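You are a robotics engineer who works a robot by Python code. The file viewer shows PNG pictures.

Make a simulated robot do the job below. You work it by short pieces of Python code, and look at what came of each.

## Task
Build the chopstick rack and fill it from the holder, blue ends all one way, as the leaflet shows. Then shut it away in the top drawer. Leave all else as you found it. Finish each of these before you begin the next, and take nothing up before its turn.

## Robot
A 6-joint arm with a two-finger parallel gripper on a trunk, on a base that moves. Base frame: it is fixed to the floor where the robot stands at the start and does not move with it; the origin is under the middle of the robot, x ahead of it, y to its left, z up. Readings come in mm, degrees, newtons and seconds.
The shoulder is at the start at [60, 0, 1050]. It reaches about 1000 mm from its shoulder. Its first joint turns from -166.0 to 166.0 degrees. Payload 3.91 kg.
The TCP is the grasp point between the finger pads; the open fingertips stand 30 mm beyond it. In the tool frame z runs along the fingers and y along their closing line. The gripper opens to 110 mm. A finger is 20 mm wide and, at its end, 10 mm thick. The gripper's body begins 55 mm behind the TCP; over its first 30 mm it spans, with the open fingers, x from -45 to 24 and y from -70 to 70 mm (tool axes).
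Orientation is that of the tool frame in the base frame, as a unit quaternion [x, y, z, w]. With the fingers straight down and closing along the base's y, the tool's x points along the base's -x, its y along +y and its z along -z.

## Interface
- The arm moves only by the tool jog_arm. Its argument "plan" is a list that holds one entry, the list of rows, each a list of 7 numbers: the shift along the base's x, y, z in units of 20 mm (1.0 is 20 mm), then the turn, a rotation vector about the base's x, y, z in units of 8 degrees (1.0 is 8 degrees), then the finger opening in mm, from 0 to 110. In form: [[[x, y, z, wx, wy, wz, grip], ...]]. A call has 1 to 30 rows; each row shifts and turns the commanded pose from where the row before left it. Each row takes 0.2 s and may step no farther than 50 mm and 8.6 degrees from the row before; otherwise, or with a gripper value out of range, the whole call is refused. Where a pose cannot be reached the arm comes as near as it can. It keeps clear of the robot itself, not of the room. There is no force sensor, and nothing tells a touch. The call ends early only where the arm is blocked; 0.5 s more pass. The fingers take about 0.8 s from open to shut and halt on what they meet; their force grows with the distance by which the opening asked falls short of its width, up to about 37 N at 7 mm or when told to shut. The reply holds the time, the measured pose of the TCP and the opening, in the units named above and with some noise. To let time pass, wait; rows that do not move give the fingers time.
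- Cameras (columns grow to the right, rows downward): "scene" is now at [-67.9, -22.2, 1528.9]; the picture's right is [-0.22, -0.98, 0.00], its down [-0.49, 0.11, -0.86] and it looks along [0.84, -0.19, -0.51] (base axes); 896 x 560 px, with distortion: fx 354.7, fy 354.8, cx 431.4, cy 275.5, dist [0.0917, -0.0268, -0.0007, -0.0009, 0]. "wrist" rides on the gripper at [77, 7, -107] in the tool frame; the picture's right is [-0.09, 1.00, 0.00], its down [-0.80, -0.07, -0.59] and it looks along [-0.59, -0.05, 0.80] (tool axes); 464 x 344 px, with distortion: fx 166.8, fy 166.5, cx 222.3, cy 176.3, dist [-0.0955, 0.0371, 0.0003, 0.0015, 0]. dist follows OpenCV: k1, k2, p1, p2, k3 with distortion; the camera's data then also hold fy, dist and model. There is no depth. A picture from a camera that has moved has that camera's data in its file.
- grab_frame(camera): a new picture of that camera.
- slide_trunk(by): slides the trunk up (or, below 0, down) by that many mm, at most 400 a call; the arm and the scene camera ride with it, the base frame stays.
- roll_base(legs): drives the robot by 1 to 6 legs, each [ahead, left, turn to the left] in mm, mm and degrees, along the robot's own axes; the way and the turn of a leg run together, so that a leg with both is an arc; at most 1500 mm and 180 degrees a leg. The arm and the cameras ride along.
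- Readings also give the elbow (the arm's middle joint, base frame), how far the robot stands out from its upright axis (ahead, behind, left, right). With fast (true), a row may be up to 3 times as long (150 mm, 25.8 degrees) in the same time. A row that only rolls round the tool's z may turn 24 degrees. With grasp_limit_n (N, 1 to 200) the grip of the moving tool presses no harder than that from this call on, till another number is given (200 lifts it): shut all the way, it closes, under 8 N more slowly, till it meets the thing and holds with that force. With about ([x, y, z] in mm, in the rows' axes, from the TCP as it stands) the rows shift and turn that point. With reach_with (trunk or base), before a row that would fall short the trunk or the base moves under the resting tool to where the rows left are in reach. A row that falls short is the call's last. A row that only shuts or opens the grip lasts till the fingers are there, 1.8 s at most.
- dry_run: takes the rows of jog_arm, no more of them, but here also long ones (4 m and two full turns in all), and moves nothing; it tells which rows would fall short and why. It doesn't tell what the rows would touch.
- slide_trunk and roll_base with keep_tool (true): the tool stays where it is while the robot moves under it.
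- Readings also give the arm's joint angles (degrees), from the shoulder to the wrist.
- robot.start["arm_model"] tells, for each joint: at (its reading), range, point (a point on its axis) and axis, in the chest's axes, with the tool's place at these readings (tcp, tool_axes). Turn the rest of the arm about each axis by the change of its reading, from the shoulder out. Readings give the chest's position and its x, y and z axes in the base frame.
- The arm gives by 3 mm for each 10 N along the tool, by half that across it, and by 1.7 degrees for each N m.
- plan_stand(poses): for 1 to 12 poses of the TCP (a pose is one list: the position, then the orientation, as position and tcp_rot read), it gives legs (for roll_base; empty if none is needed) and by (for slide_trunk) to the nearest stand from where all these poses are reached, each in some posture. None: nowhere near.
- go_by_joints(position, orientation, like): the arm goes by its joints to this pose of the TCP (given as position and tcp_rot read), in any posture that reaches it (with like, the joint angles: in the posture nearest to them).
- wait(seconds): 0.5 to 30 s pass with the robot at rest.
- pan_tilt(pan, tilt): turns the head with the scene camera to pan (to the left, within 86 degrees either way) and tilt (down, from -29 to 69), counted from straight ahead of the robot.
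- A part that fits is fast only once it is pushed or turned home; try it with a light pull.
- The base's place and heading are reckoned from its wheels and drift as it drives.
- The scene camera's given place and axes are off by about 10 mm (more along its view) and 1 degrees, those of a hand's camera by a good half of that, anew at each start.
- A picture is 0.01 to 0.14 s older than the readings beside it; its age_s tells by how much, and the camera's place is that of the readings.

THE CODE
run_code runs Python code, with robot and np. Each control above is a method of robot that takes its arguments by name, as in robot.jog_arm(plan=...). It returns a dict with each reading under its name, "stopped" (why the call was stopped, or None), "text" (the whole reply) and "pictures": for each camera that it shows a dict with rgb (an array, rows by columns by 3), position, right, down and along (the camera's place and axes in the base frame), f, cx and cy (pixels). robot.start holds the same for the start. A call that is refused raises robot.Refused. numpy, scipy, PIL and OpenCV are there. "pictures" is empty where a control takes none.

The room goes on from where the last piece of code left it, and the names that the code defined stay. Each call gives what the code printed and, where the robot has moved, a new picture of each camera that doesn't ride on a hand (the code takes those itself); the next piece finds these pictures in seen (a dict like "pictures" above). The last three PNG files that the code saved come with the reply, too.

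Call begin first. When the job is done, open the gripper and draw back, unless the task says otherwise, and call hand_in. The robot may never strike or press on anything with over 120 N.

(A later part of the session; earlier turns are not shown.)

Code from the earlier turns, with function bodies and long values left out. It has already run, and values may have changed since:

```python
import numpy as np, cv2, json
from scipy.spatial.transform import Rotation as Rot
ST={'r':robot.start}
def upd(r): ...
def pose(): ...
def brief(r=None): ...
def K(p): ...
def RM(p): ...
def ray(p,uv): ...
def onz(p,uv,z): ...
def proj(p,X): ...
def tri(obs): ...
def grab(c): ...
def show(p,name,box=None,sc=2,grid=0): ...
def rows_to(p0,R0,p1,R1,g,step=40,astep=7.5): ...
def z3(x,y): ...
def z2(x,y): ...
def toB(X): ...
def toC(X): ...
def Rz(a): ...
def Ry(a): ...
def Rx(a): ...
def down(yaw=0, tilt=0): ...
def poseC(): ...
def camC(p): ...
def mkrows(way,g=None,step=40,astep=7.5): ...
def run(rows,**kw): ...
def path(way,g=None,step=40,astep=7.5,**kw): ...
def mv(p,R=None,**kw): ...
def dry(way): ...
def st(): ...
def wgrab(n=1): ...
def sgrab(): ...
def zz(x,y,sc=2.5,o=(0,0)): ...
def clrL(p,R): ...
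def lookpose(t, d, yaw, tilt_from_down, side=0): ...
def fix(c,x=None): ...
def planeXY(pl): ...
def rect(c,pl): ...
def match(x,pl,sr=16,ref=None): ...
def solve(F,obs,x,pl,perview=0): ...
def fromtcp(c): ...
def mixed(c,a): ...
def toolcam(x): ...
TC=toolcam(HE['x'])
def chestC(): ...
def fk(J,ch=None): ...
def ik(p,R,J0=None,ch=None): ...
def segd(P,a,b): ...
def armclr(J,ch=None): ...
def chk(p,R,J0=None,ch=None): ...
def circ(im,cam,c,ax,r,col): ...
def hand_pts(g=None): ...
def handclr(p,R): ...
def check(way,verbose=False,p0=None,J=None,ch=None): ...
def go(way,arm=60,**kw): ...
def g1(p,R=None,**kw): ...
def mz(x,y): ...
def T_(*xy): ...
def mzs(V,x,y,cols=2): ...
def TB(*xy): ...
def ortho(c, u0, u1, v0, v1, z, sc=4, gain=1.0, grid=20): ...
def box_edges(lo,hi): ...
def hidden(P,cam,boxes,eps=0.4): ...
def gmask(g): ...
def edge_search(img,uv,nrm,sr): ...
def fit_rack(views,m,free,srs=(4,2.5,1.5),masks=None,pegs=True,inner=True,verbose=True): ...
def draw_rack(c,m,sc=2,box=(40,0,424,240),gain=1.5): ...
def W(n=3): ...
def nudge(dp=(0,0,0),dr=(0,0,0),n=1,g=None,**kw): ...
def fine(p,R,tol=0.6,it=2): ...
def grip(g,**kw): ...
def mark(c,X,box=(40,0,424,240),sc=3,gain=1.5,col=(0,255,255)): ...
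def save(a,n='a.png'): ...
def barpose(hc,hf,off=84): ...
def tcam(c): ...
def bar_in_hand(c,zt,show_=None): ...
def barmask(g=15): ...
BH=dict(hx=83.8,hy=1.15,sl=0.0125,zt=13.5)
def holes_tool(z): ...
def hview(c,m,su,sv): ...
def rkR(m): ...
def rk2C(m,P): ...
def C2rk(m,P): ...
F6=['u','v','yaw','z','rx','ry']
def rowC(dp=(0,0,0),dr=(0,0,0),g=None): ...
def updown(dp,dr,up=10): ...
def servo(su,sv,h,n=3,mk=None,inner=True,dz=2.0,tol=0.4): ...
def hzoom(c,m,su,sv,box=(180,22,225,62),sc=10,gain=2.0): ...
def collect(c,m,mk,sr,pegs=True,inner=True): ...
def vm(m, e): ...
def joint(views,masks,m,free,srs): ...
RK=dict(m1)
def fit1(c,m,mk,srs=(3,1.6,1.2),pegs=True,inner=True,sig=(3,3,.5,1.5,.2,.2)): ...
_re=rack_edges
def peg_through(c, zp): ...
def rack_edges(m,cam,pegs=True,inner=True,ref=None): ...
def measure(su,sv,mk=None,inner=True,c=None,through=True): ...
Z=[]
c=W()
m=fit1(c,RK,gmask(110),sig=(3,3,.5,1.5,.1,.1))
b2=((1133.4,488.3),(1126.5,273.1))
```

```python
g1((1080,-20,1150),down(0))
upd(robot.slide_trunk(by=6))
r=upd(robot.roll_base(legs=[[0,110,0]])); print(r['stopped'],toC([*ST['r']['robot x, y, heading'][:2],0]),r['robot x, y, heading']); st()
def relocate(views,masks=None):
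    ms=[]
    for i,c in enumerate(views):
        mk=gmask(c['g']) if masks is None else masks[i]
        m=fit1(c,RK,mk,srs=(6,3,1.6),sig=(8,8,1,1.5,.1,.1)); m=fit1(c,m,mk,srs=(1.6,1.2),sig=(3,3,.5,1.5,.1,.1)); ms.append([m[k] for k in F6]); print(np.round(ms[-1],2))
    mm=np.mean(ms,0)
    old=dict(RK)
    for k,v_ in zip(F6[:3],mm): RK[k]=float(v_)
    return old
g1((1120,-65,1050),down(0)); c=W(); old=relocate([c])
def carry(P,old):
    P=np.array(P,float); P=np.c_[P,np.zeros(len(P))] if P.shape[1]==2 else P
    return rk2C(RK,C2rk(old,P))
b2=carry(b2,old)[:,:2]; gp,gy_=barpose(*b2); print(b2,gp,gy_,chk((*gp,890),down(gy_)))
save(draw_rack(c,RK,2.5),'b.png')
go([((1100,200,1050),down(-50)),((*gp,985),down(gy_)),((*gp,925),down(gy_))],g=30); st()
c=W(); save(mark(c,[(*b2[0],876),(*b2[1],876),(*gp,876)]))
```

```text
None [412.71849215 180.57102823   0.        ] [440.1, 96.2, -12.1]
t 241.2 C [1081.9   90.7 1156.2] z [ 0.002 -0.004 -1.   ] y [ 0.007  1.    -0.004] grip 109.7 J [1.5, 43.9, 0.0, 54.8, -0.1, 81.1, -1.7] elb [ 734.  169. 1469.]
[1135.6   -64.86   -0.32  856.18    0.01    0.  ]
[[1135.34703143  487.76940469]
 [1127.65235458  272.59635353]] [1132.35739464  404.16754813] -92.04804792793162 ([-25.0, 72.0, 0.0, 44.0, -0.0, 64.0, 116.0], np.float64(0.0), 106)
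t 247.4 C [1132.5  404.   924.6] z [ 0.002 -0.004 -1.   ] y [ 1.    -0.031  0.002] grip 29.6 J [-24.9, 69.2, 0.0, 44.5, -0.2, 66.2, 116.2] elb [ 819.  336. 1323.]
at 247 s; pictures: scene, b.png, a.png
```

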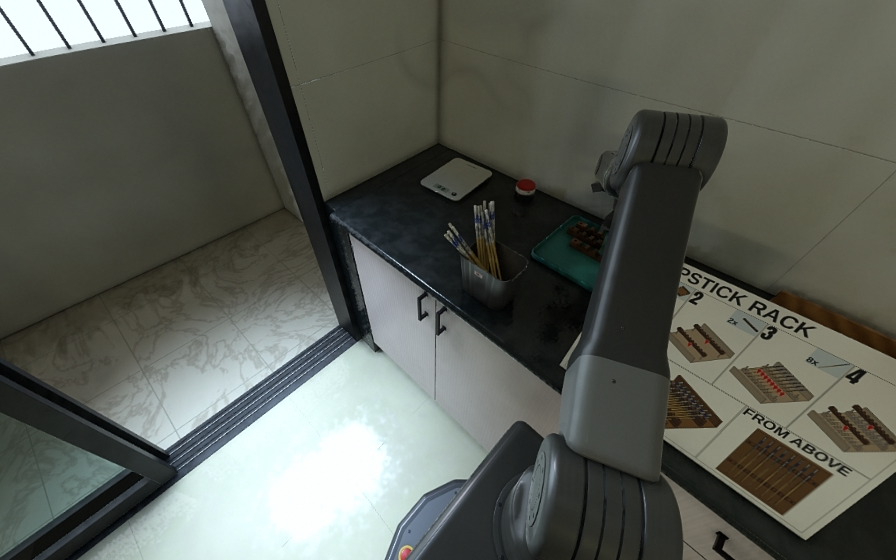

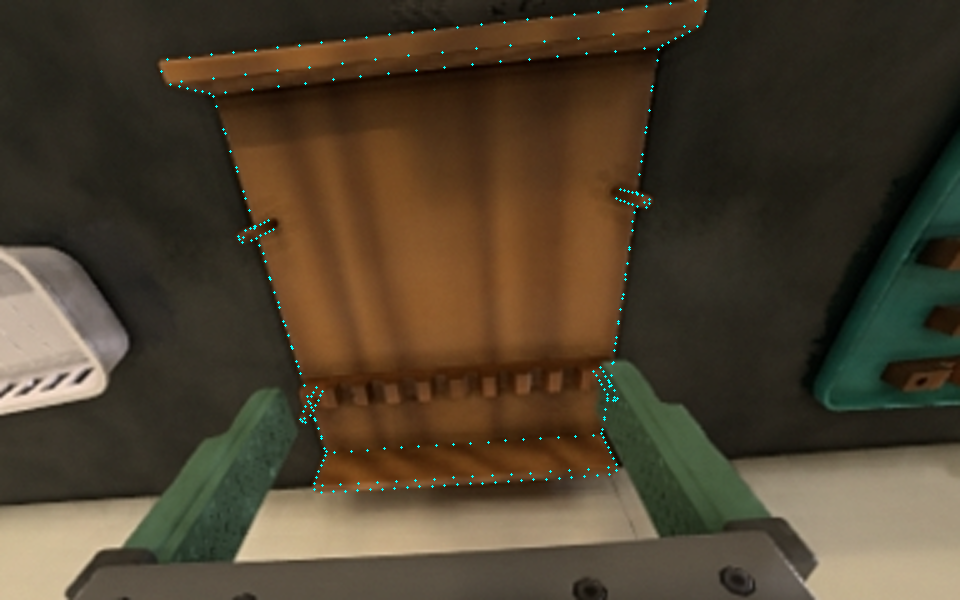

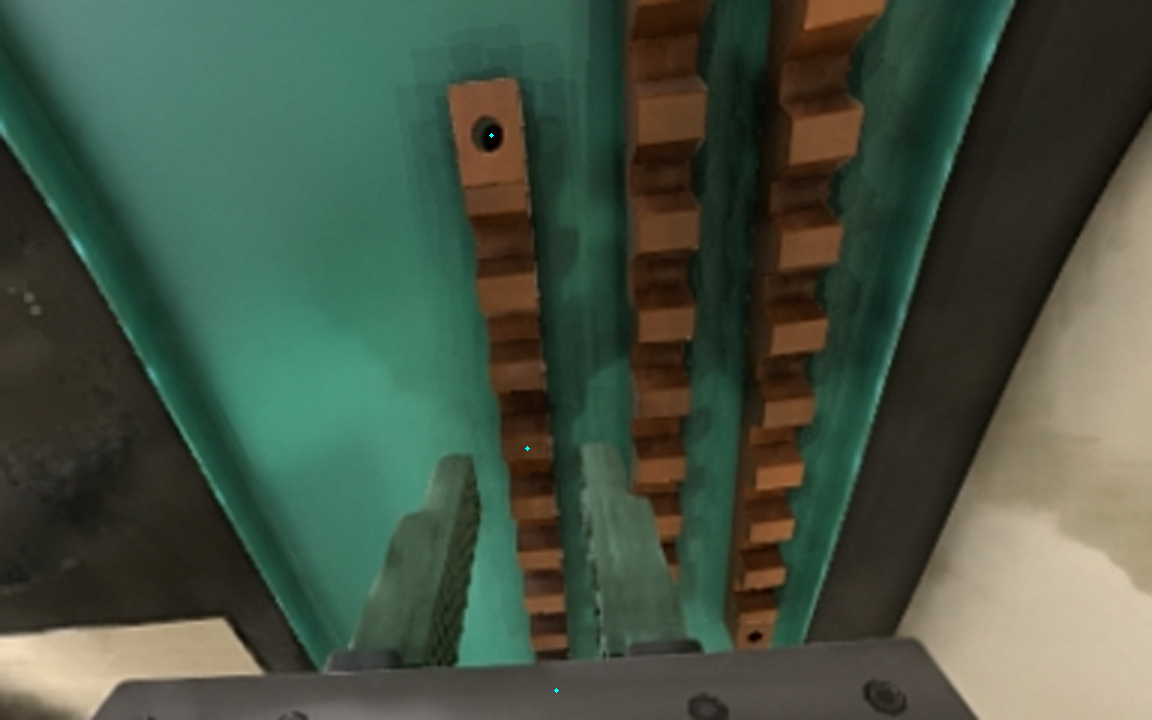

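```python
gp=gp+[-0.8,0]; Rg=down(gy_+0.2)
g1((*gp,890),Rg,step=15); c0=W(); print(c0['tcp'][0])
print('grip',grip(0)); c1=W(); BH['zt']=c1['tcp'][0][2]-875.8; print(BH['zt'])
g1((*gp,960),Rg,step=15); c2=W()
h,o=bar_in_hand(c2,BH['zt'],'b.png'); print(h.round(2)); print(o.round(2))
tp=rk2C(RK,(-60,24,0))
go([((1120,380,1000),down(-90)),((1100,200,1000),down(-90)),((tp[0],tp[1],975),down(-90+RK['yaw'])*Ry(0))]); st()
c,m,e=servo(-1,1,14,n=1)
save(hview(c,m,-1,1))
```

```text
[1132.56939094  404.15134633  889.63162422]
grip 15.1
13.575009009224232
[83.6   0.32  3.68]
[[ 90.6    8.45  -7.42   0.51  15.87]
 [ 76.6    8.32  -7.47   0.42  15.79]
 [ 69.6    8.29  -7.6    0.34  15.89]
 [ 47.6    8.43  -7.59   0.42  16.03]
 [ 23.6    8.37  -7.52   0.42  15.89]
 [ -0.4    7.66  -8.03  -0.19  15.68]
 [-24.4    7.36  -7.69  -0.17  15.05]]
t 254.9 C [1075.1  -41.8  976.3] z [-0.005  0.004 -1.   ] y [ 1.    -0.008 -0.005] grip 15.1 J [13.4, 58.3, 0.0, 58.6, 0.1, 63.4, 76.3] elb [ 802.   96. 1389.]
hole [83.63  0.36  3.7 ] near [-0.62 -0.23 37.35] far [-1.8  -0.22 36.5 ] tilt [ 0.23  0.28 -0.23] rack [1135.86  -65.3    -0.23  856.5    -0.01    0.02] 
hole [83.64  0.33  3.67] near [ 0.8   0.25 10.98] far [ 1.51  0.26 12.29] tilt [-0.35  0.4   0.25] rack [1135.71  -64.74   -0.23  856.72    0.02   -0.04]
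at 257 s; pictures: scene, b.png, a.png
```

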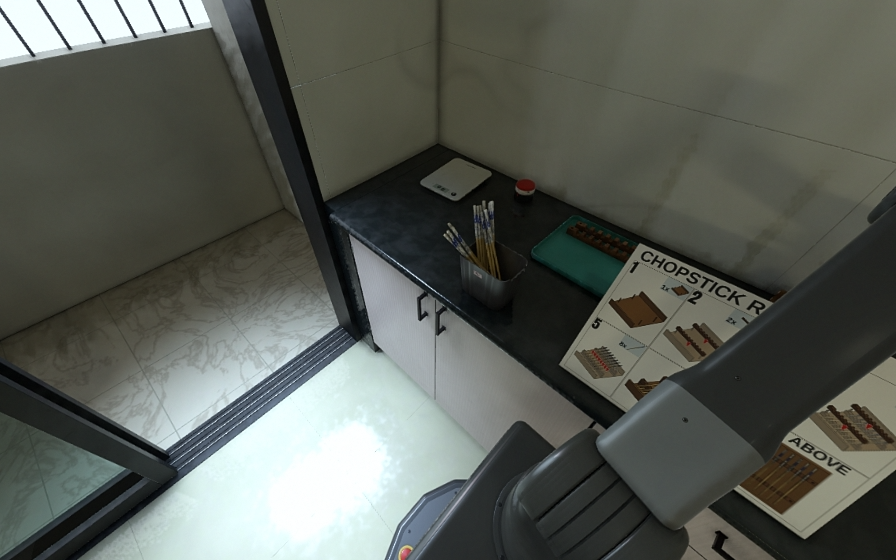

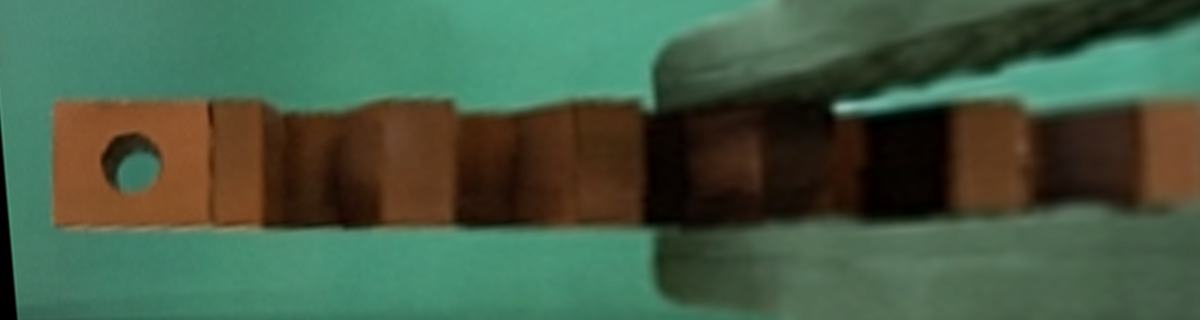

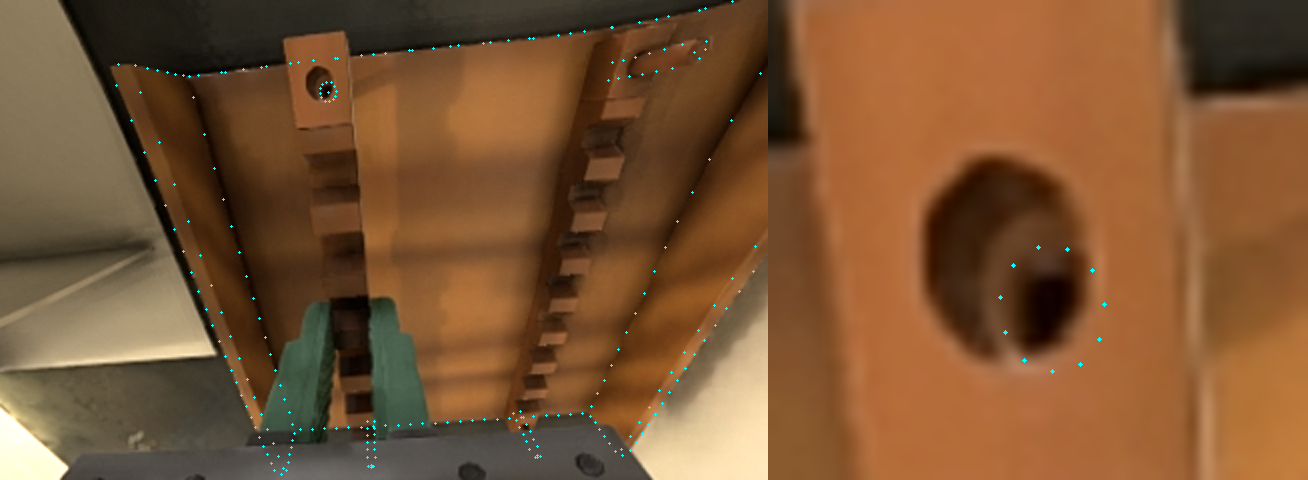

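```python
BARS=[(1,0)]
def rack_edges(m,cam,pegs=True,inner=True,ref=None):
    P,T,Wt,boxes=_re(m,cam,pegs,inner)
    Wt=Wt.copy(); Wt[(Wt==0.4)]=0; Wt[(P[:,2]<0.1)]=0
    Wt[(P[:,2]>m['ph']-0.1)]=0
    for su,l in BARS: boxes.append(((su*60-10,-120,1+20*l),(su*60+10,120,23+20*l)))
    return P,T,Wt,boxes
c,m,e=servo(-1,1,4,n=8,tol=0.55)
save(hview(c,m,-1,1)); st()
```

```text
hole [83.65  0.33  3.67] near [ 0.77  0.27 10.97] far [ 1.49  0.27 12.27] tilt [-0.35  0.4   0.25] rack [1135.72  -64.76   -0.23  856.73    0.02   -0.03] 
hole [83.63  0.32  3.65] near [ 1.09 -1.05  3.21] far [ 1.78 -1.05  4.21] tilt [-0.27  0.42  0.23] rack [1135.94  -65.05   -0.27  856.94   -0.08   -0.03] direct [ 1.3 -1.2] model [ 0.46 -0.61] sc 143.42
hole [83.64  0.34  3.65] near [2.79 0.99 1.8 ] far [2.14 0.99 2.63] tilt [-0.22  0.47 -0.11] rack [1133.66  -65.12   -0.4   857.76   -0.11    0.  ] 
hole [83.69  0.4   3.67] near [-1.99  0.39  6.3 ] far [-3.33  0.39  7.23] tilt [-0.24  0.53 -0.25] rack [1135.76  -65.12   -0.26  856.6    -0.09   -0.03] direct [-2.    0.42] model [-1.98  0.3 ] sc 93.23
hole [83.7   0.37  3.62] near [-0.5  -1.27  4.35] far [ 0.09 -1.27  5.04] tilt [-0.18 -0.14  0.24] rack [1136.53  -64.88   -0.24  856.09   -0.08   -0.03] direct [-0.5 -1.3] model [-0.51 -1.19] sc 118.22
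hole [83.68  0.38  3.63] near [-0.28  0.48  3.27] far [0.24 0.48 3.9 ] tilt [-0.17 -0.18  0.23] rack [1136.32  -64.75   -0.18  856.93   -0.11   -0.04] direct [-0.3  0.5] model [-0.23  0.4 ] sc 151.63
t 268.1 C [1076.2  -39.1  943.4] z [ 0.002 -0.004 -1.   ] y [1.    0.    0.002] grip 15.1 J [13.2, 60.8, 0.0, 59.8, -0.3, 59.0, 76.3] elb [ 813.   96. 1375.]
at 268 s; pictures: scene, a.png
```

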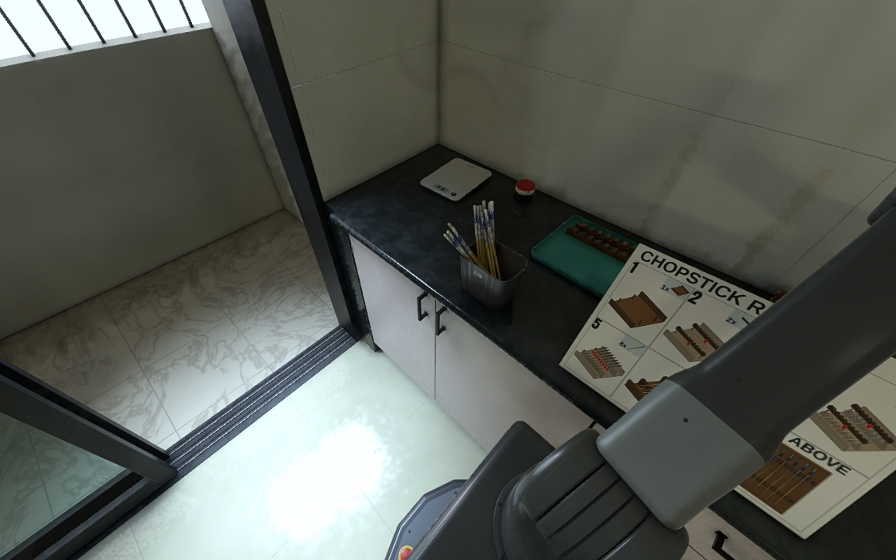

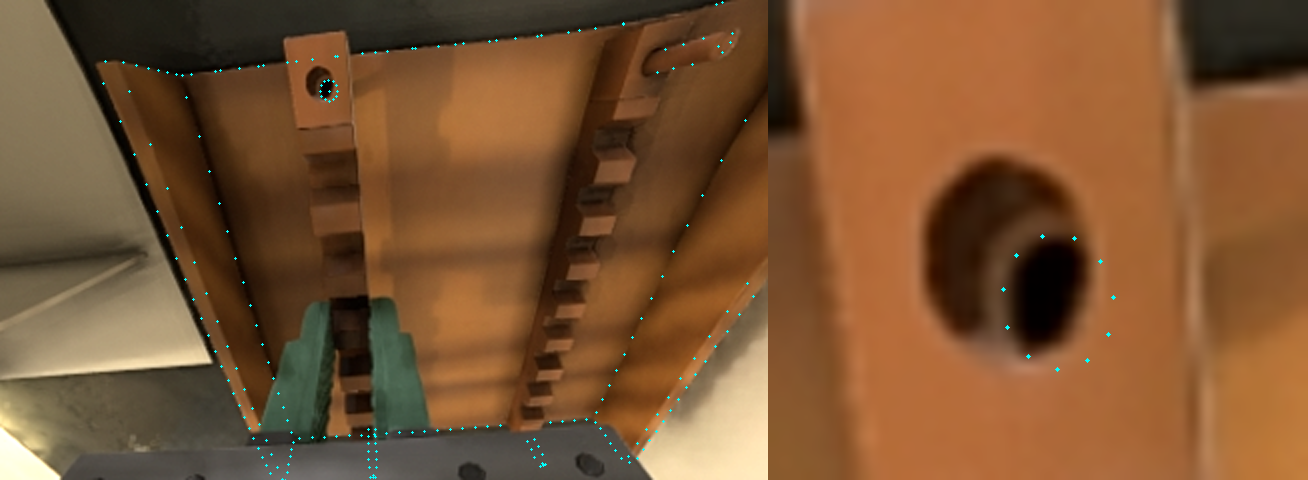

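```python
Z=[]
for i in range(3):
    nudge((0,0,-4),n=2); upd(robot.wait(seconds=0.5)); c,m,e,tl=measure(-1,1,through=False); Z.append(mark(c,[],box=(160,0,260,230),sc=3.5))
    if abs(BH['hx']-83.7)>0.5: break
save(np.hstack(Z)); st()
```

```text
hole [83.69  0.37  3.63] near [-0.2  -0.08 -0.93] far [ 0.3  -0.08 -0.26] tilt [-0.18 -0.11  0.22] rack [1135.7   -65.39   -0.19  856.28   -0.11   -0.03] 
hole [83.67  0.37  3.64] near [-0.31  0.46 -5.48] far [ 0.24  0.46 -4.69] tilt [-0.21 -0.12  0.23] rack [1135.87  -65.32   -0.2   857.15   -0.12   -0.03] 
hole [83.66  0.4   3.65] near [  1.16   0.39 -10.39] far [ 2.05  0.4  -9.79] tilt [-0.16 -0.15  0.34] rack [1134.8   -65.17   -0.31  856.67   -0.09    0.  ] 
t 271.8 C [1077.1  -40.6  929. ] z [ 0.002 -0.004 -1.   ] y [1.    0.    0.002] grip 15.1 J [13.2, 61.9, 0.0, 59.9, -0.3, 57.8, 76.3] elb [ 818.   92. 1368.]
at 272 s; pictures: scene, a.png
```

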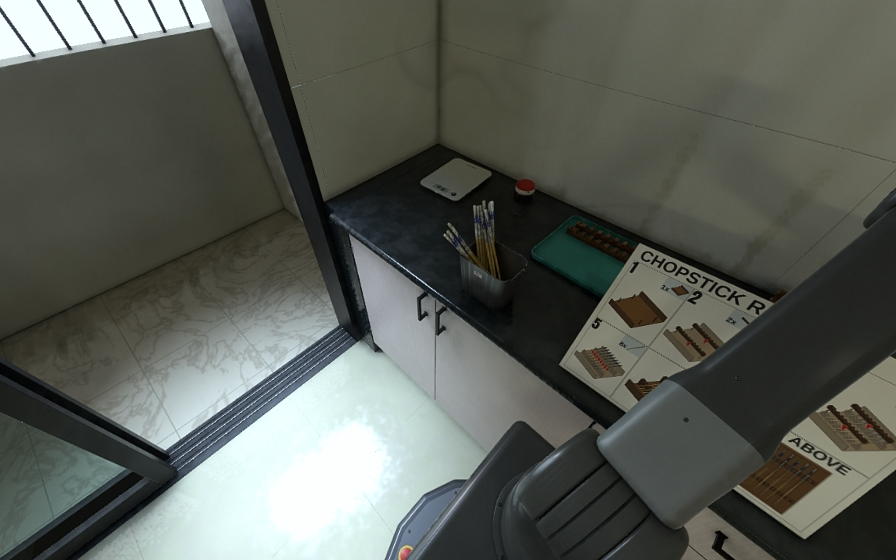

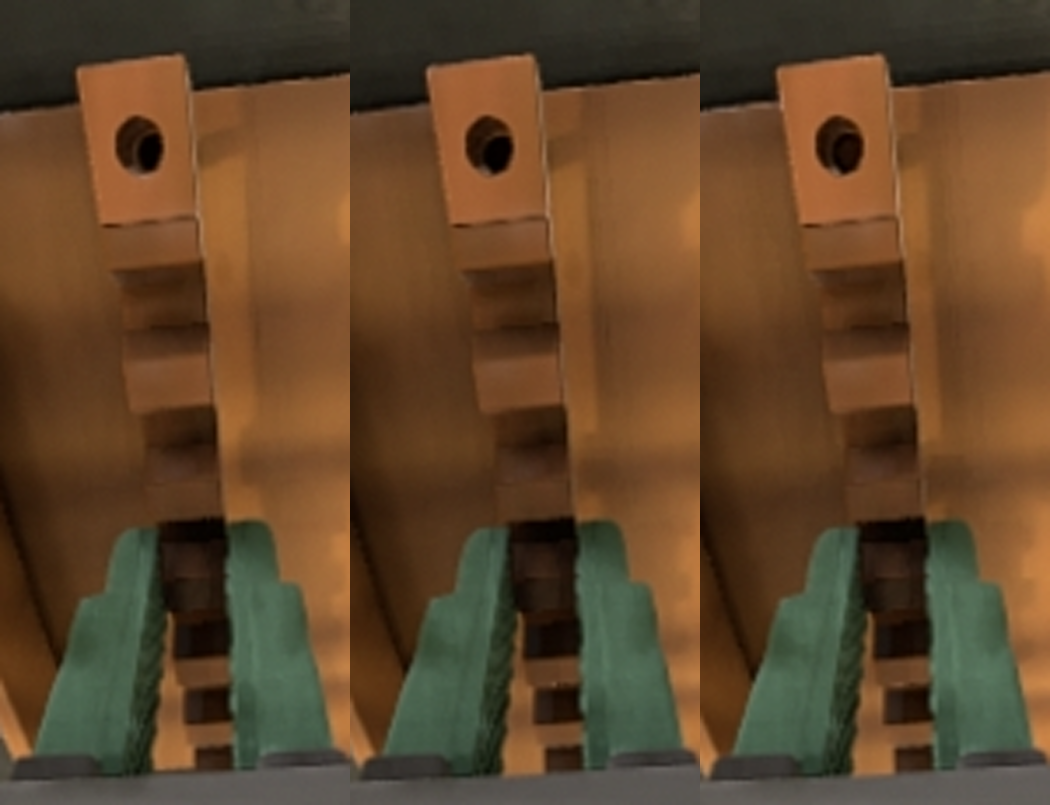

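```python
nudge((0,0,-18),n=6); c=W(); Z=[mark(c,[],box=(160,0,260,230),sc=3)]
nudge((0,0,-19),n=6); c=W(); Z.append(mark(c,[],box=(160,0,260,230),sc=3)); st(); print(grip(32)); c=W(); Z.append(mark(c,[],box=(160,0,260,230),sc=3)); save(np.hstack(Z),'b.png')
g1((1076,-41,985),down(-90),step=20)
g1((1135,-65,985),down(0),g=110); cR=W(5); old=relocate([cR])
save(mark(cR,[],box=(60,0,400,240),sc=3.5))
```

```text
t 274.8 C [1075.2  -40.2  894.4] z [ 0.002 -0.004 -1.   ] y [ 1.    -0.003  0.002] grip 15.1 J [13.2, 65.2, 0.0, 59.8, -0.3, 54.7, 76.4] elb [ 828.   92. 1349.]
31.9
[1135.14  -64.54   -0.11  856.16   -0.01   -0.  ]
at 280 s; pictures: scene, b.png, a.png
```

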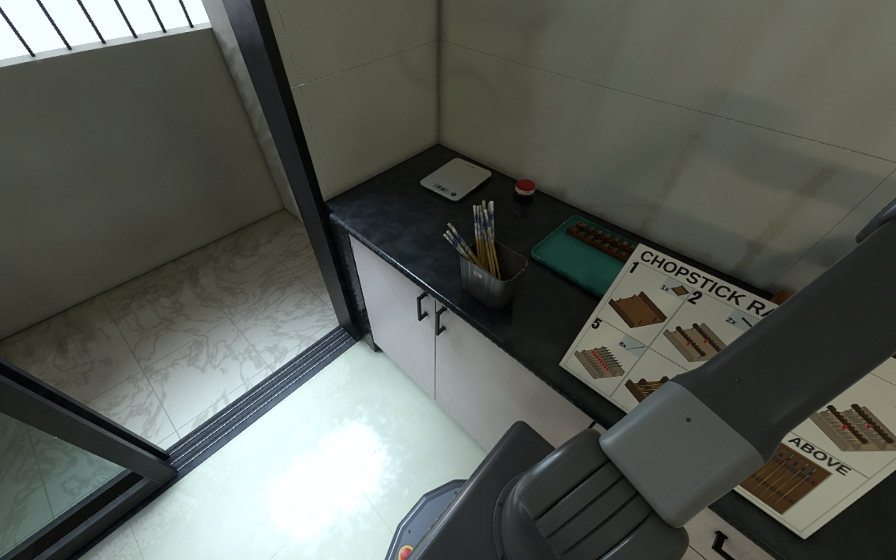

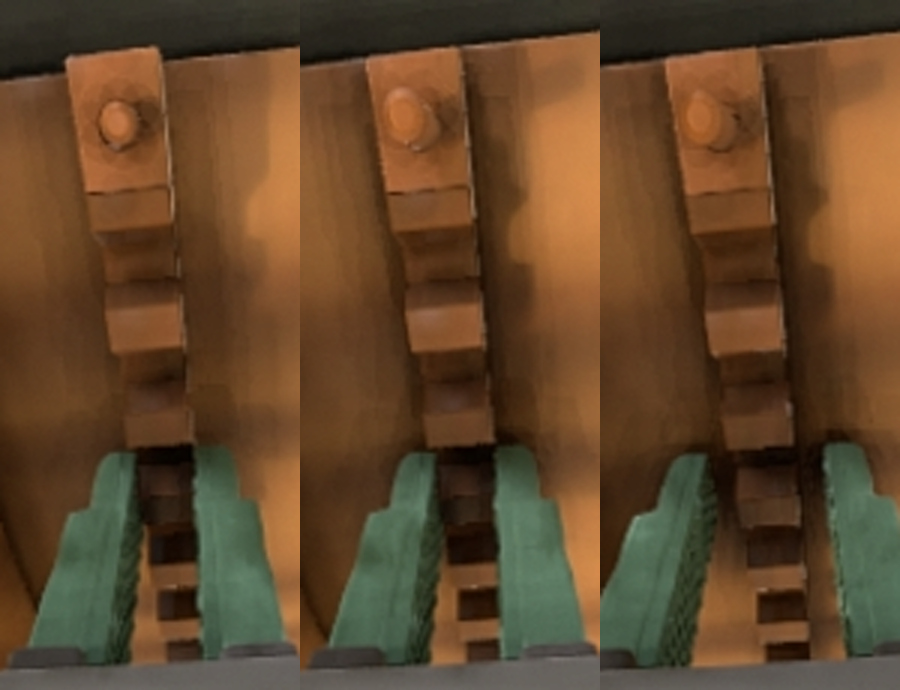

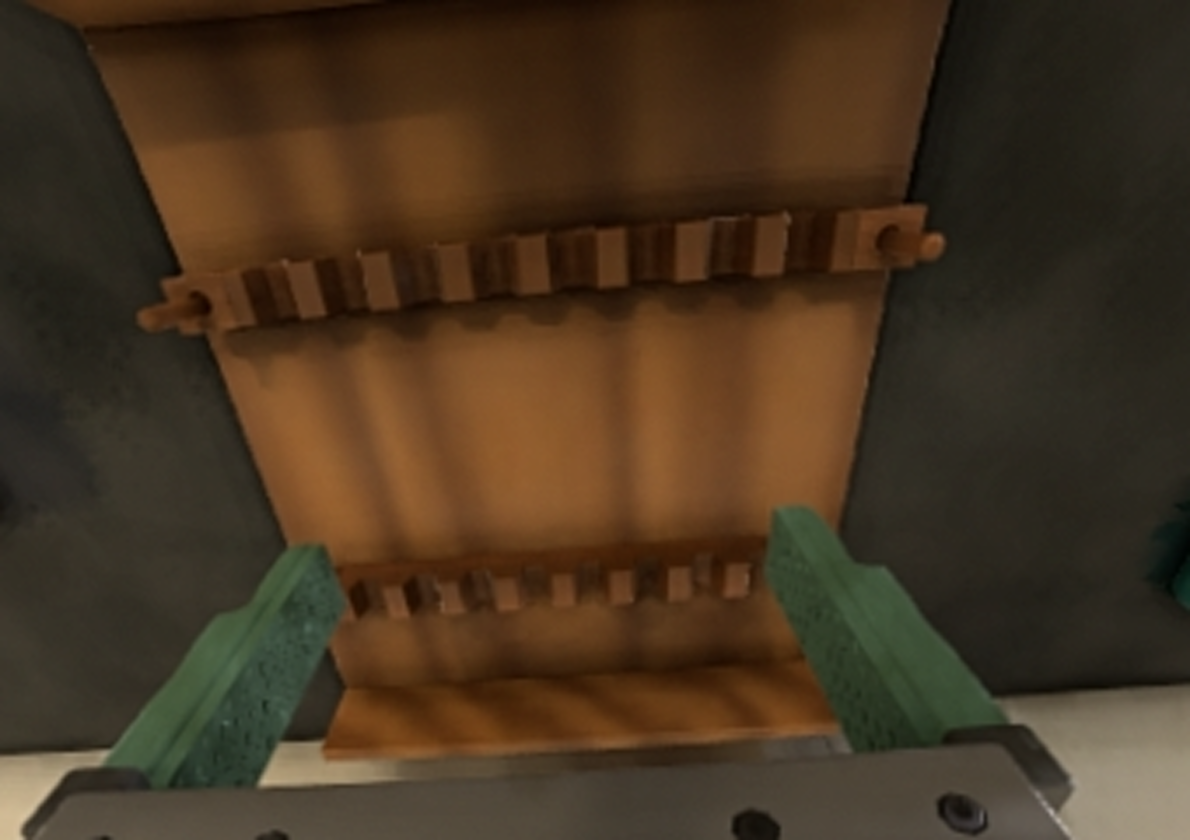

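```python
BARS=[(1,0),(-1,0)]
g1((1200,-65,1010),down(0,10)); cR2=W(5)
g1((1180,-65,1010),down(0,-0)); cR3=W(5)
save(np.vstack([ortho(c_,1050,1240,-200,70,877,4.5,2.0) for c_ in (cR,cR3)]))
```

```text
at 282 s; pictures: scene, a.png
```

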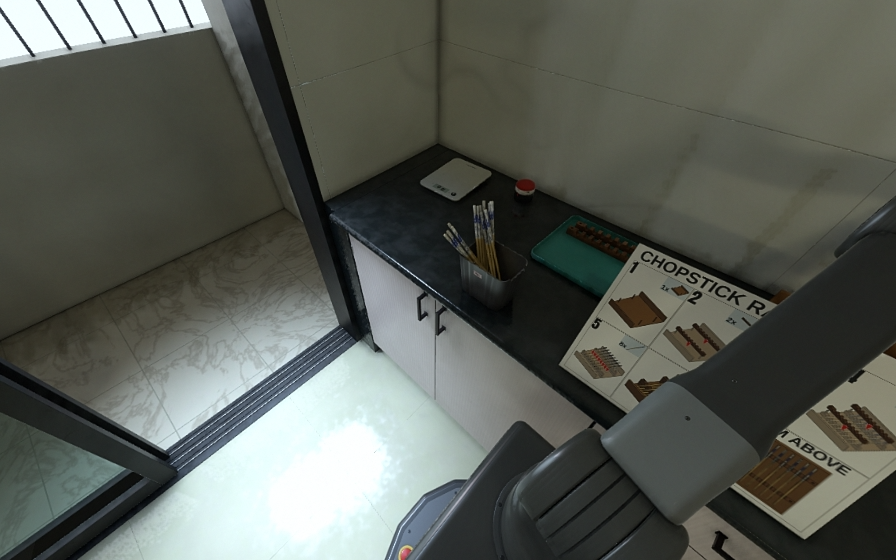

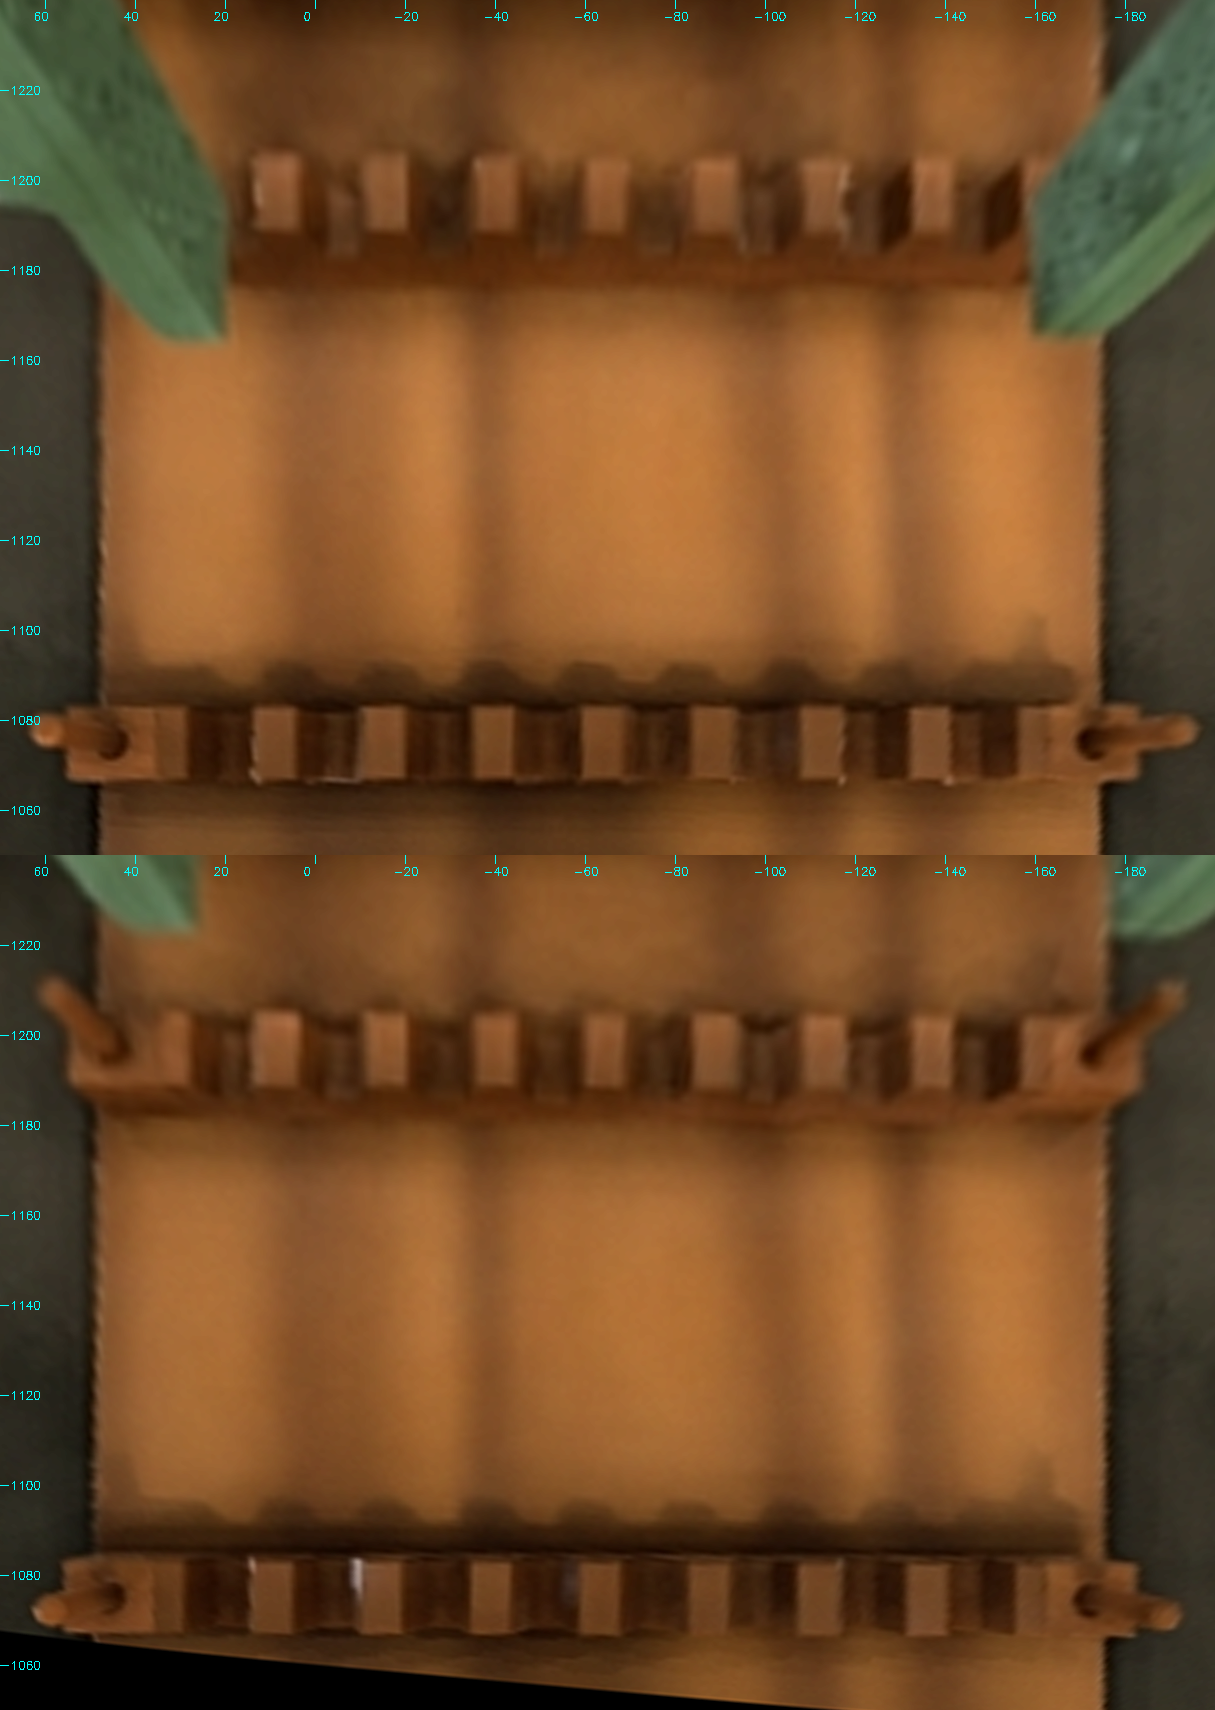

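```python
cp,cRr=chestC(); print(cp)
for bv in (0,40,80,120,180):
    ch=(np.array([cp[0],bv,cp[2]]),cRr); out=[]
    for beta in (5,10,15):
        for v_ in (-148.5,19.5):
            R=down(0,beta); p=np.array([1228,v_,872])-R.apply([0,0,26])
            J,e=ik(p,R,[5,70,0,40,0,60,0],ch); out.append((beta,v_,round(e),round(armclr(J,ch)),round(J[3])))
    print(bv,out)
```

```text
[ 413.79654952  177.21725539 1121.8       ]
0 [(5, -148.5, 0, 72, 26), (5, 19.5, 0, 83, 32), (10, -148.5, 0, 85, 34), (10, 19.5, 0, 91, 39), (15, -148.5, 0, 92, 40), (15, 19.5, 0, 94, 45)]
40 [(5, -148.5, 0, 62, 22), (5, 19.5, 0, 83, 32), (10, -148.5, 0, 78, 30), (10, 19.5, 0, 92, 39), (15, -148.5, 0, 87, 37), (15, 19.5, 0, 95, 45)]
80 [(5, -148.5, 0, 48, 17), (5, 19.5, 0, 82, 31), (10, -148.5, 0, 68, 26), (10, 19.5, 0, 92, 38), (15, -148.5, 0, 79, 33), (15, 19.5, 0, 96, 44)]
120 [(5, -148.5, 0, 26, 9), (5, 19.5, 0, 79, 29), (10, -148.5, 0, 53, 20), (10, 19.5, 0, 90, 36), (15, -148.5, 0, 69, 27), (15, 19.5, 0, 95, 43)]
180 [(5, -148.5, 10, 6, 2), (5, 19.5, 0, 69, 25), (10, -148.5, 0, 17, 6), (10, 19.5, 0, 83, 33), (15, -148.5, 0, 43, 17), (15, 19.5, 0, 90, 39)]
at 282 s; pictures: none, as the robot has not moved
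```

```python
g1((1080,60,1180),down(0))
r=upd(robot.roll_base(legs=[[0,-138,0]])); print(r['stopped'],toC([*ST['r']['robot x, y, heading'][:2],0]),r['robot x, y, heading']); st()
g1((1120,-65,1050),down(0)); c=W(); g1((1140,-65,1000),down(0)); c2=W(); old=relocate([c,c2])
SV=[]
go([((1100,0,1180),down(0)),((1000,400,1200),down(0)),((880,600,1170),down(0))])
def look(cam,target,yaw_dir,zmin=1085):
    # camera at cam, target seen 18 deg off the tool axis; yaw_dir: horizontal direction (deg) in which the fingers lie from the camera
    v=np.array(target,float)-cam; v/=np.linalg.norm(v); f=np.array([np.cos(np.radians(yaw_dir)),np.sin(np.radians(yaw_dir)),0]); f=f-v*(f@v); f/=np.linalg.norm(f)
    a=np.radians(14); z=v*np.cos(a)-f*np.sin(a); x=-(v*np.sin(a)+f*np.cos(a)); R=Rot.from_matrix(np.c_[x,np.cross(z,x),z])
    return np.array(cam,float)-R.apply(TC['position']),R
VP=[look(np.array([770,690,1190.]),(800,620,1000),-30),look(np.array([900,660,1215.]),(860,610,1020),-30),look(np.array([840,560,1225.]),(840,620,1020),60),look(np.array([760,560,1190.]),(810,620,1010),60)]
for p,R in VP: print(p.round(0),(R.apply(hand_pts())+p)[:,2].min().round(0),chk(p,R))
```

```text
None [409.59682049  47.68327422   0.        ] [411.0, -33.5, -12.0]
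t 285.1 C [1076.7  -76.7 1175.4] z [-0.002 -0.    -1.   ] y [ 0.005  1.    -0.   ] grip 109.7 J [4.3, 43.8, 0.0, 51.7, 0.0, 84.6, -4.7] elb [ 728.   19. 1469.]
[1134.95  -67.38   -0.45  856.53    0.     -0.04]
[1135.15  -66.69   -0.4   855.48    0.01   -0.03]
[ 824.  621. 1103.] 1058.0 ([-65.0, 63.0, 0.0, 28.0, -2.0, 102.0, 94.0], np.float64(0.0), 348)
[ 915.  598. 1109.] 1059.0 ([-53.0, 72.0, 0.0, 9.0, 16.0, 115.0, 90.0], np.float64(14.7), 244)
[ 875.  627. 1127.] 1088.0 ([-59.0, 60.0, 0.0, 28.0, 8.0, 92.0, -2.0], np.float64(0.0), 323)
[ 820.  629. 1107.] 1071.0 ([-67.0, 51.0, 0.0, 51.0, -5.0, 69.0, 7.0], np.float64(0.0), 339)
at 293 s; pictures: scene
```

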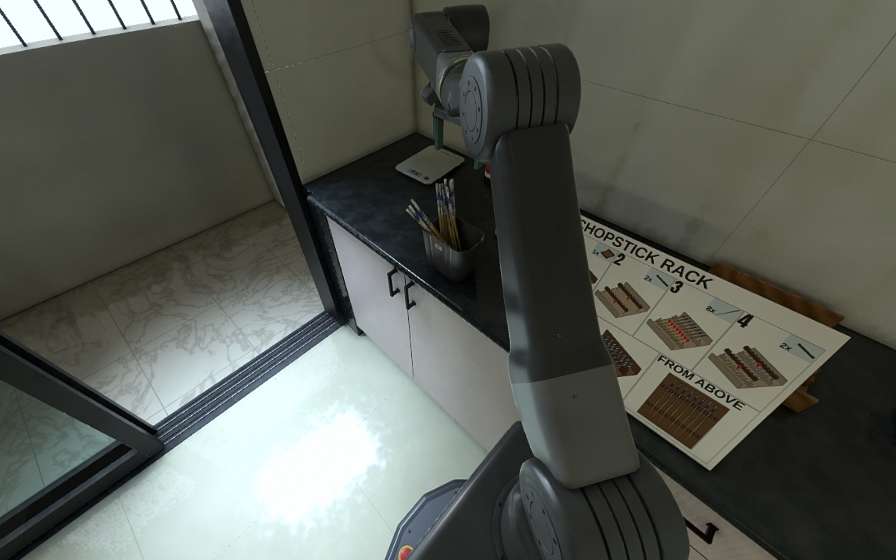

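```python
VP=[((850,620,1115),down(0,0)),((800,620,1115),down(60,20)),((830,660,1110),down(90,0)),((835,620,1115),down(-30,-10))]
for p,R in VP: print(p,(R.apply(hand_pts())+p)[:,2].min().round(0),chk(p,R))
SV=[]
for p,R in VP:
    g1(p,R); upd(robot.wait(seconds=0.5)); SV.append(W(4))
def crop(c,X,half=60,sc=5,gain=1.4,pts=None,grid=10):
    u_=proj(c,X)[0]; x0=int(np.clip(u_[0]-half,0,464-2*half)); y0=int(np.clip(u_[1]-half,0,344-2*half))
    a=cv2.resize(np.clip(c['rgb'][y0:y0+2*half,x0:x0+2*half]*float(gain),0,255).astype(np.uint8),None,fx=sc,fy=sc,interpolation=cv2.INTER_CUBIC)
    if grid:
        for x in range((x0//20+1)*20,x0+2*half,20):
            X_=int((x-x0+0.5)*sc); cv2.line(a,(X_,0),(X_,8),(0,255,0),1); cv2.putText(a,str(x),(X_-12,20),0,0.4,(0,255,0),1)
        for y in range((y0//20+1)*20,y0+2*half,20):
            Y=int((y-y0+0.5)*sc); cv2.line(a,(0,Y),(8,Y),(0,255,0),1); cv2.putText(a,str(y),(10,Y+4),0,0.4,(0,255,0),1)
    return a,(x0,y0)
cr=[crop(c,(830,610,1010),90,4) for c in SV]; print([o for a,o in cr])
save(np.vstack([np.hstack([cr[0][0],cr[1][0]]),np.hstack([cr[2][0],cr[3][0]])]))
```

```text
(850, 620, 1115) 1085.0 ([-63.0, 57.0, 0.0, 38.0, 0.0, 85.0, 62.0], np.float64(0.0), 331)
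(800, 620, 1115) 1083.0 ([-67.0, 44.0, 0.0, 64.0, -3.0, 52.0, 8.0], np.float64(0.0), 323)
(830, 660, 1110) 1080.0 ([-66.0, 61.0, 0.0, 31.0, 0.0, 88.0, -25.0], np.float64(0.0), 359)
(835, 620, 1115) 1084.0 ([-61.0, 55.0, 0.0, 39.0, 10.0, 86.0, 89.0], np.float64(0.0), 323)
[(117, 23), (96, 16), (121, 0), (120, 53)]
at 303 s; pictures: scene, a.png
```

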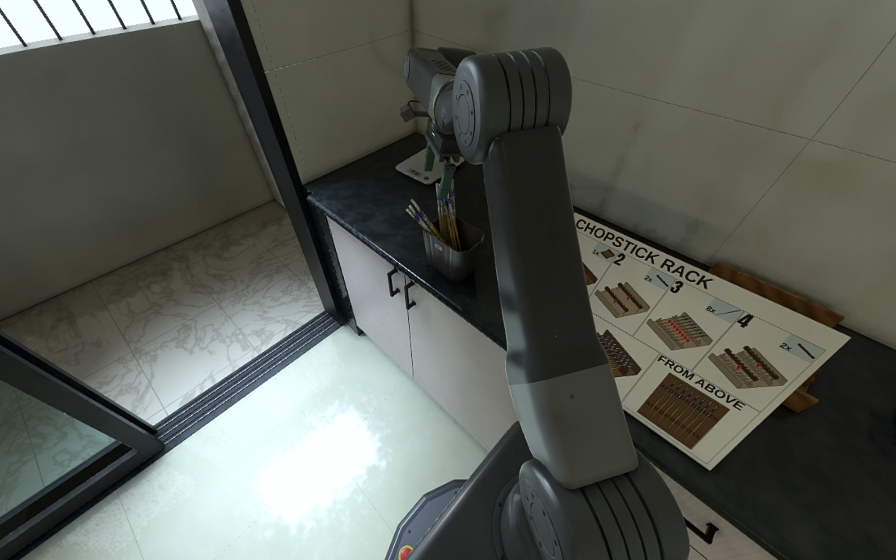

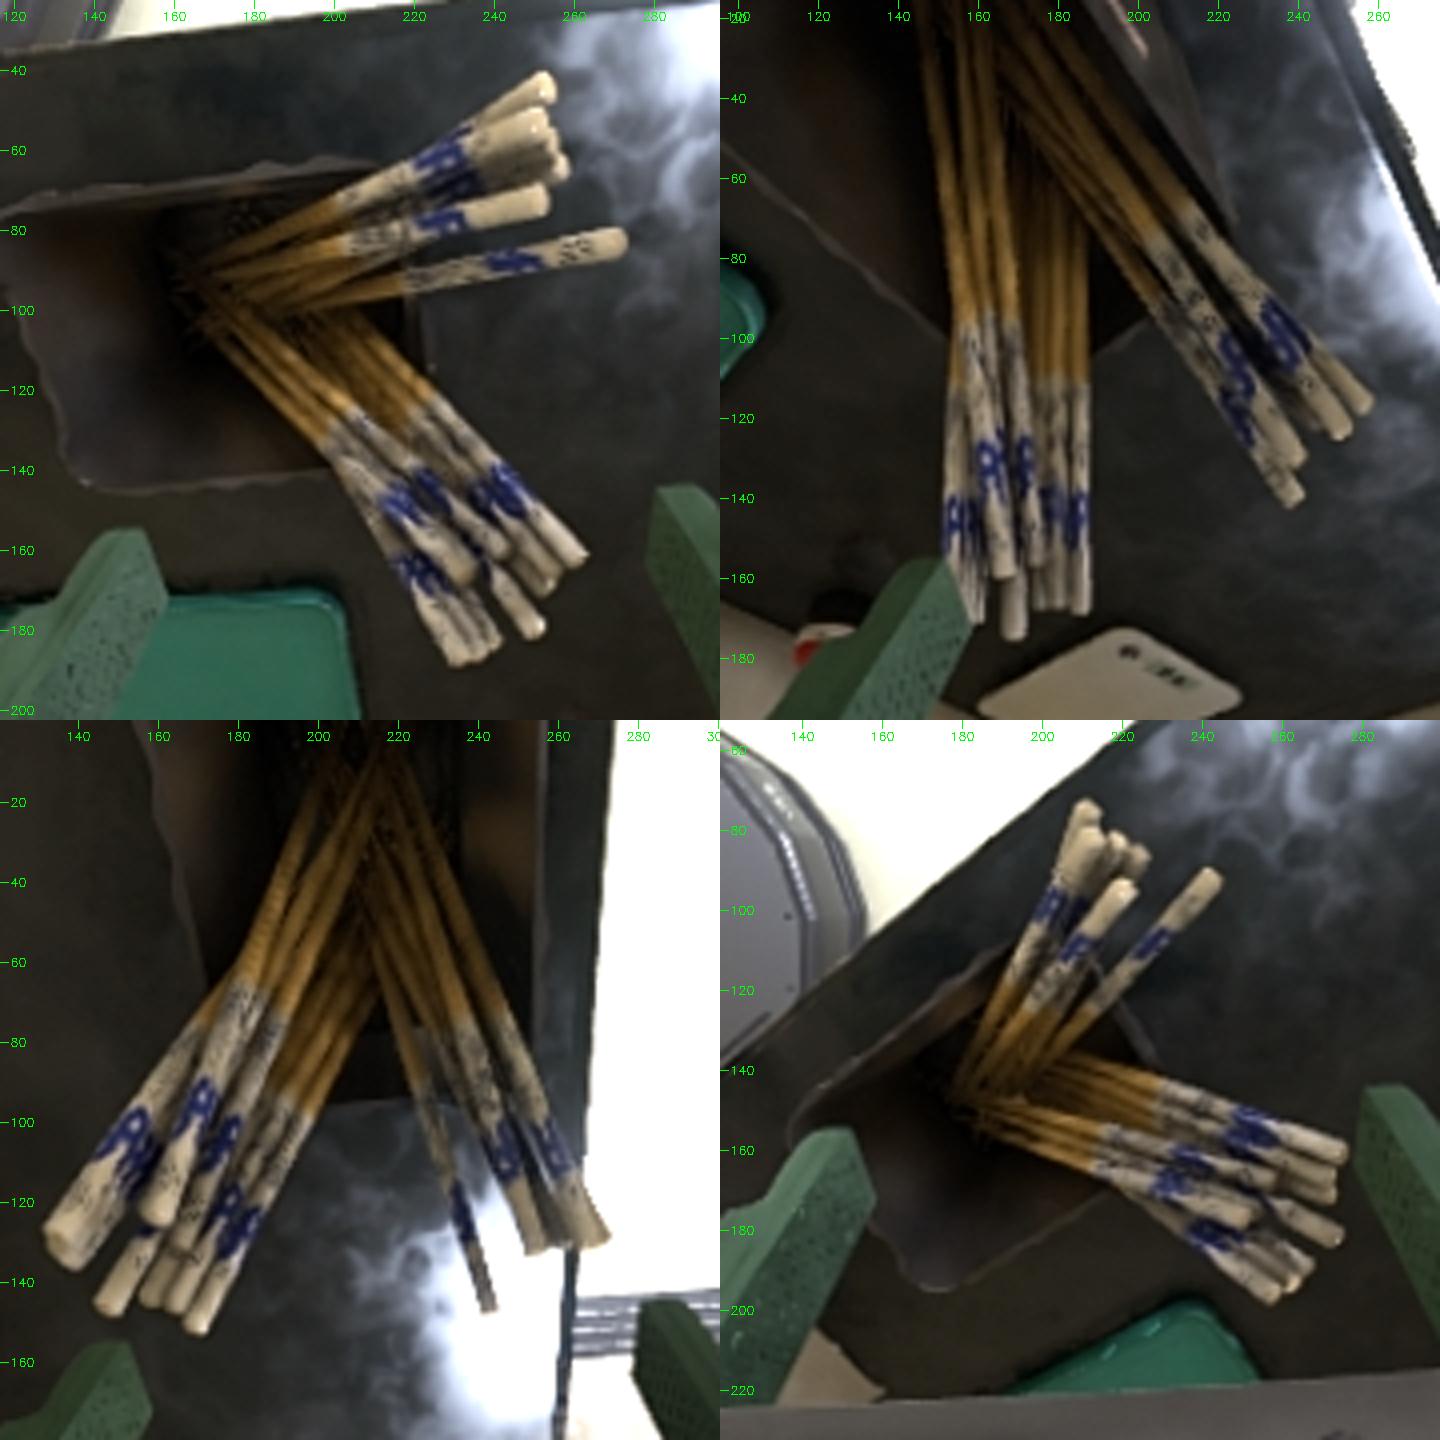

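```python
ORG=[o for a,o in cr]
def mc(x,y,V=None,S=720,sc=4,cols=2):
    V=V or SV; i=int(y//S)*cols+int(x//S); return V[i],(ORG[i][0]+(x%S+.5)/sc-.5,ORG[i][1]+(y%S+.5)/sc-.5)
def TS(*xy): 
    X,e=tri([mc(*a) for a in xy]); print(X.round(1),e); return X
e_=TS((625,241),(1213,874),(489,1309),(1293,500)); b_=TS((513,262),(1153,944),(462,1210)); w_=TS((403,285),(1094,1019),(426,1085))
d=(w_-e_)/np.linalg.norm(w_-e_); print(d,np.linalg.norm(b_-e_),np.linalg.norm(w_-e_), e_+d*240)
def strip(c,e,d,s0=-10,s1=170,w=10,sc=6):
    n=np.cross(d,e-c['position']); n/=np.linalg.norm(n)
    S,T=np.meshgrid(np.arange(s0,s1,1/sc),np.arange(-w,w,1/sc)); uv=proj(c,(e+S[...,None]*d+T[...,None]*n).reshape(-1,3)).reshape(*S.shape,2).astype(np.float32)
    a=cv2.remap(c['rgb'],uv[...,0],uv[...,1],cv2.INTER_CUBIC); a=np.clip(a*1.4,0,255).astype(np.uint8)
    for s in range(0,s1,10): cv2.line(a,(int((s-s0)*sc),0),(int((s-s0)*sc),8),(0,255,0),1)
    return a
save(np.vstack([strip(c,e_,d) for c in SV]))
# holder rim
for xy in [((88,485),(925,1288)),((5,218),(790,1135))]: TS(*xy)
```

```text
[ 800.2  677.7 1027.7] [1.4, 1.2, 1.1, 0.9]
[ 806.3  653.6 1007. ] [0.5, 0.2, 0.6]
[815.2 621.7 983.7] [1.1, 2.3, 1.5]
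[ 0.20477998 -0.76949075 -0.60493731] 32.362944439139795 72.80545521168293 [849.39711343 493.03111025 882.56265764]
[ 859.   513.7 1012.4] [0.1, 0.1]
[ 783.2  520.8 1016.4] [2.7, 2.7]
at 303 s; pictures: a.png
```

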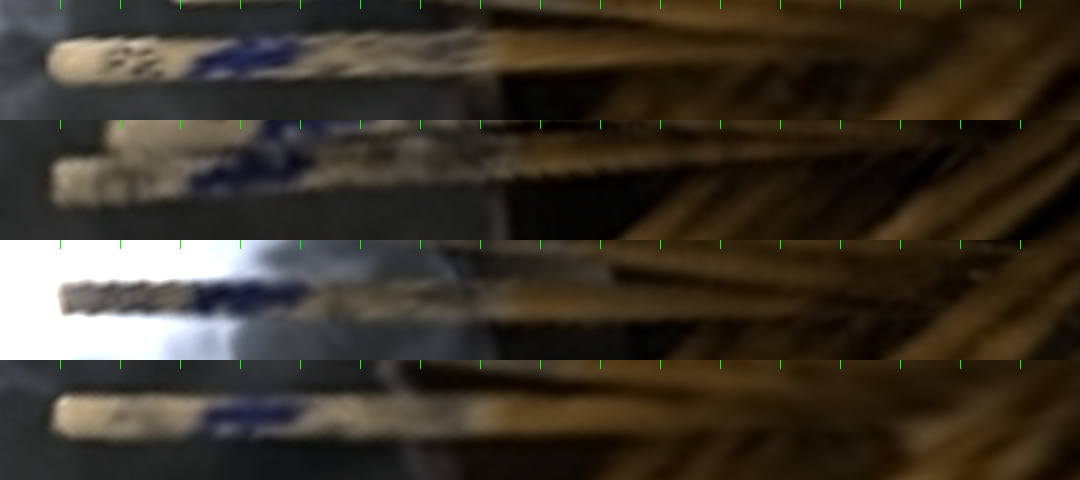

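```python
def sg(x): return 1/(1+np.exp(-np.clip(x,-30,30)))
def feat(c):
    im=c['rgb'].astype(np.float32); r,g,b=im[...,0],im[...,1],im[...,2]; s=r+g+b+12
    warm=(r-b)/s; blue=(b-g)/s
    pB=sg((blue-0.07)/0.02)*sg((b-28)/5)
    fg=sg((r-46)/6)*sg((warm-0.035)/0.012)
    o=sg((warm-0.235)/0.025)
    pO=o*sg((r-30)/5); pW=fg*(1-o)*(1-pB)
    return np.stack([pW,pB,pO],-1)
def fimg(F): return np.clip(F[...,0:1]*[230,230,230]+F[...,1:2]*[40,60,255]+F[...,2:3]*[220,140,30],0,255).astype(np.uint8)
tl=[]
for c,o in zip(SV,ORG): tl.append(cv2.resize(fimg(feat(c))[o[1]:o[1]+180,o[0]:o[0]+180],None,fx=3.5,fy=3.5,interpolation=cv2.INTER_LINEAR))
save(np.vstack([np.hstack(tl[:2]),np.hstack(tl[2:])]))
import os; print(os.cpu_count())
try:
    import numba; print('numba')
except Exception as ex: print(ex)
```

```text
2
No module named 'numba'
at 303 s; pictures: a.png
```

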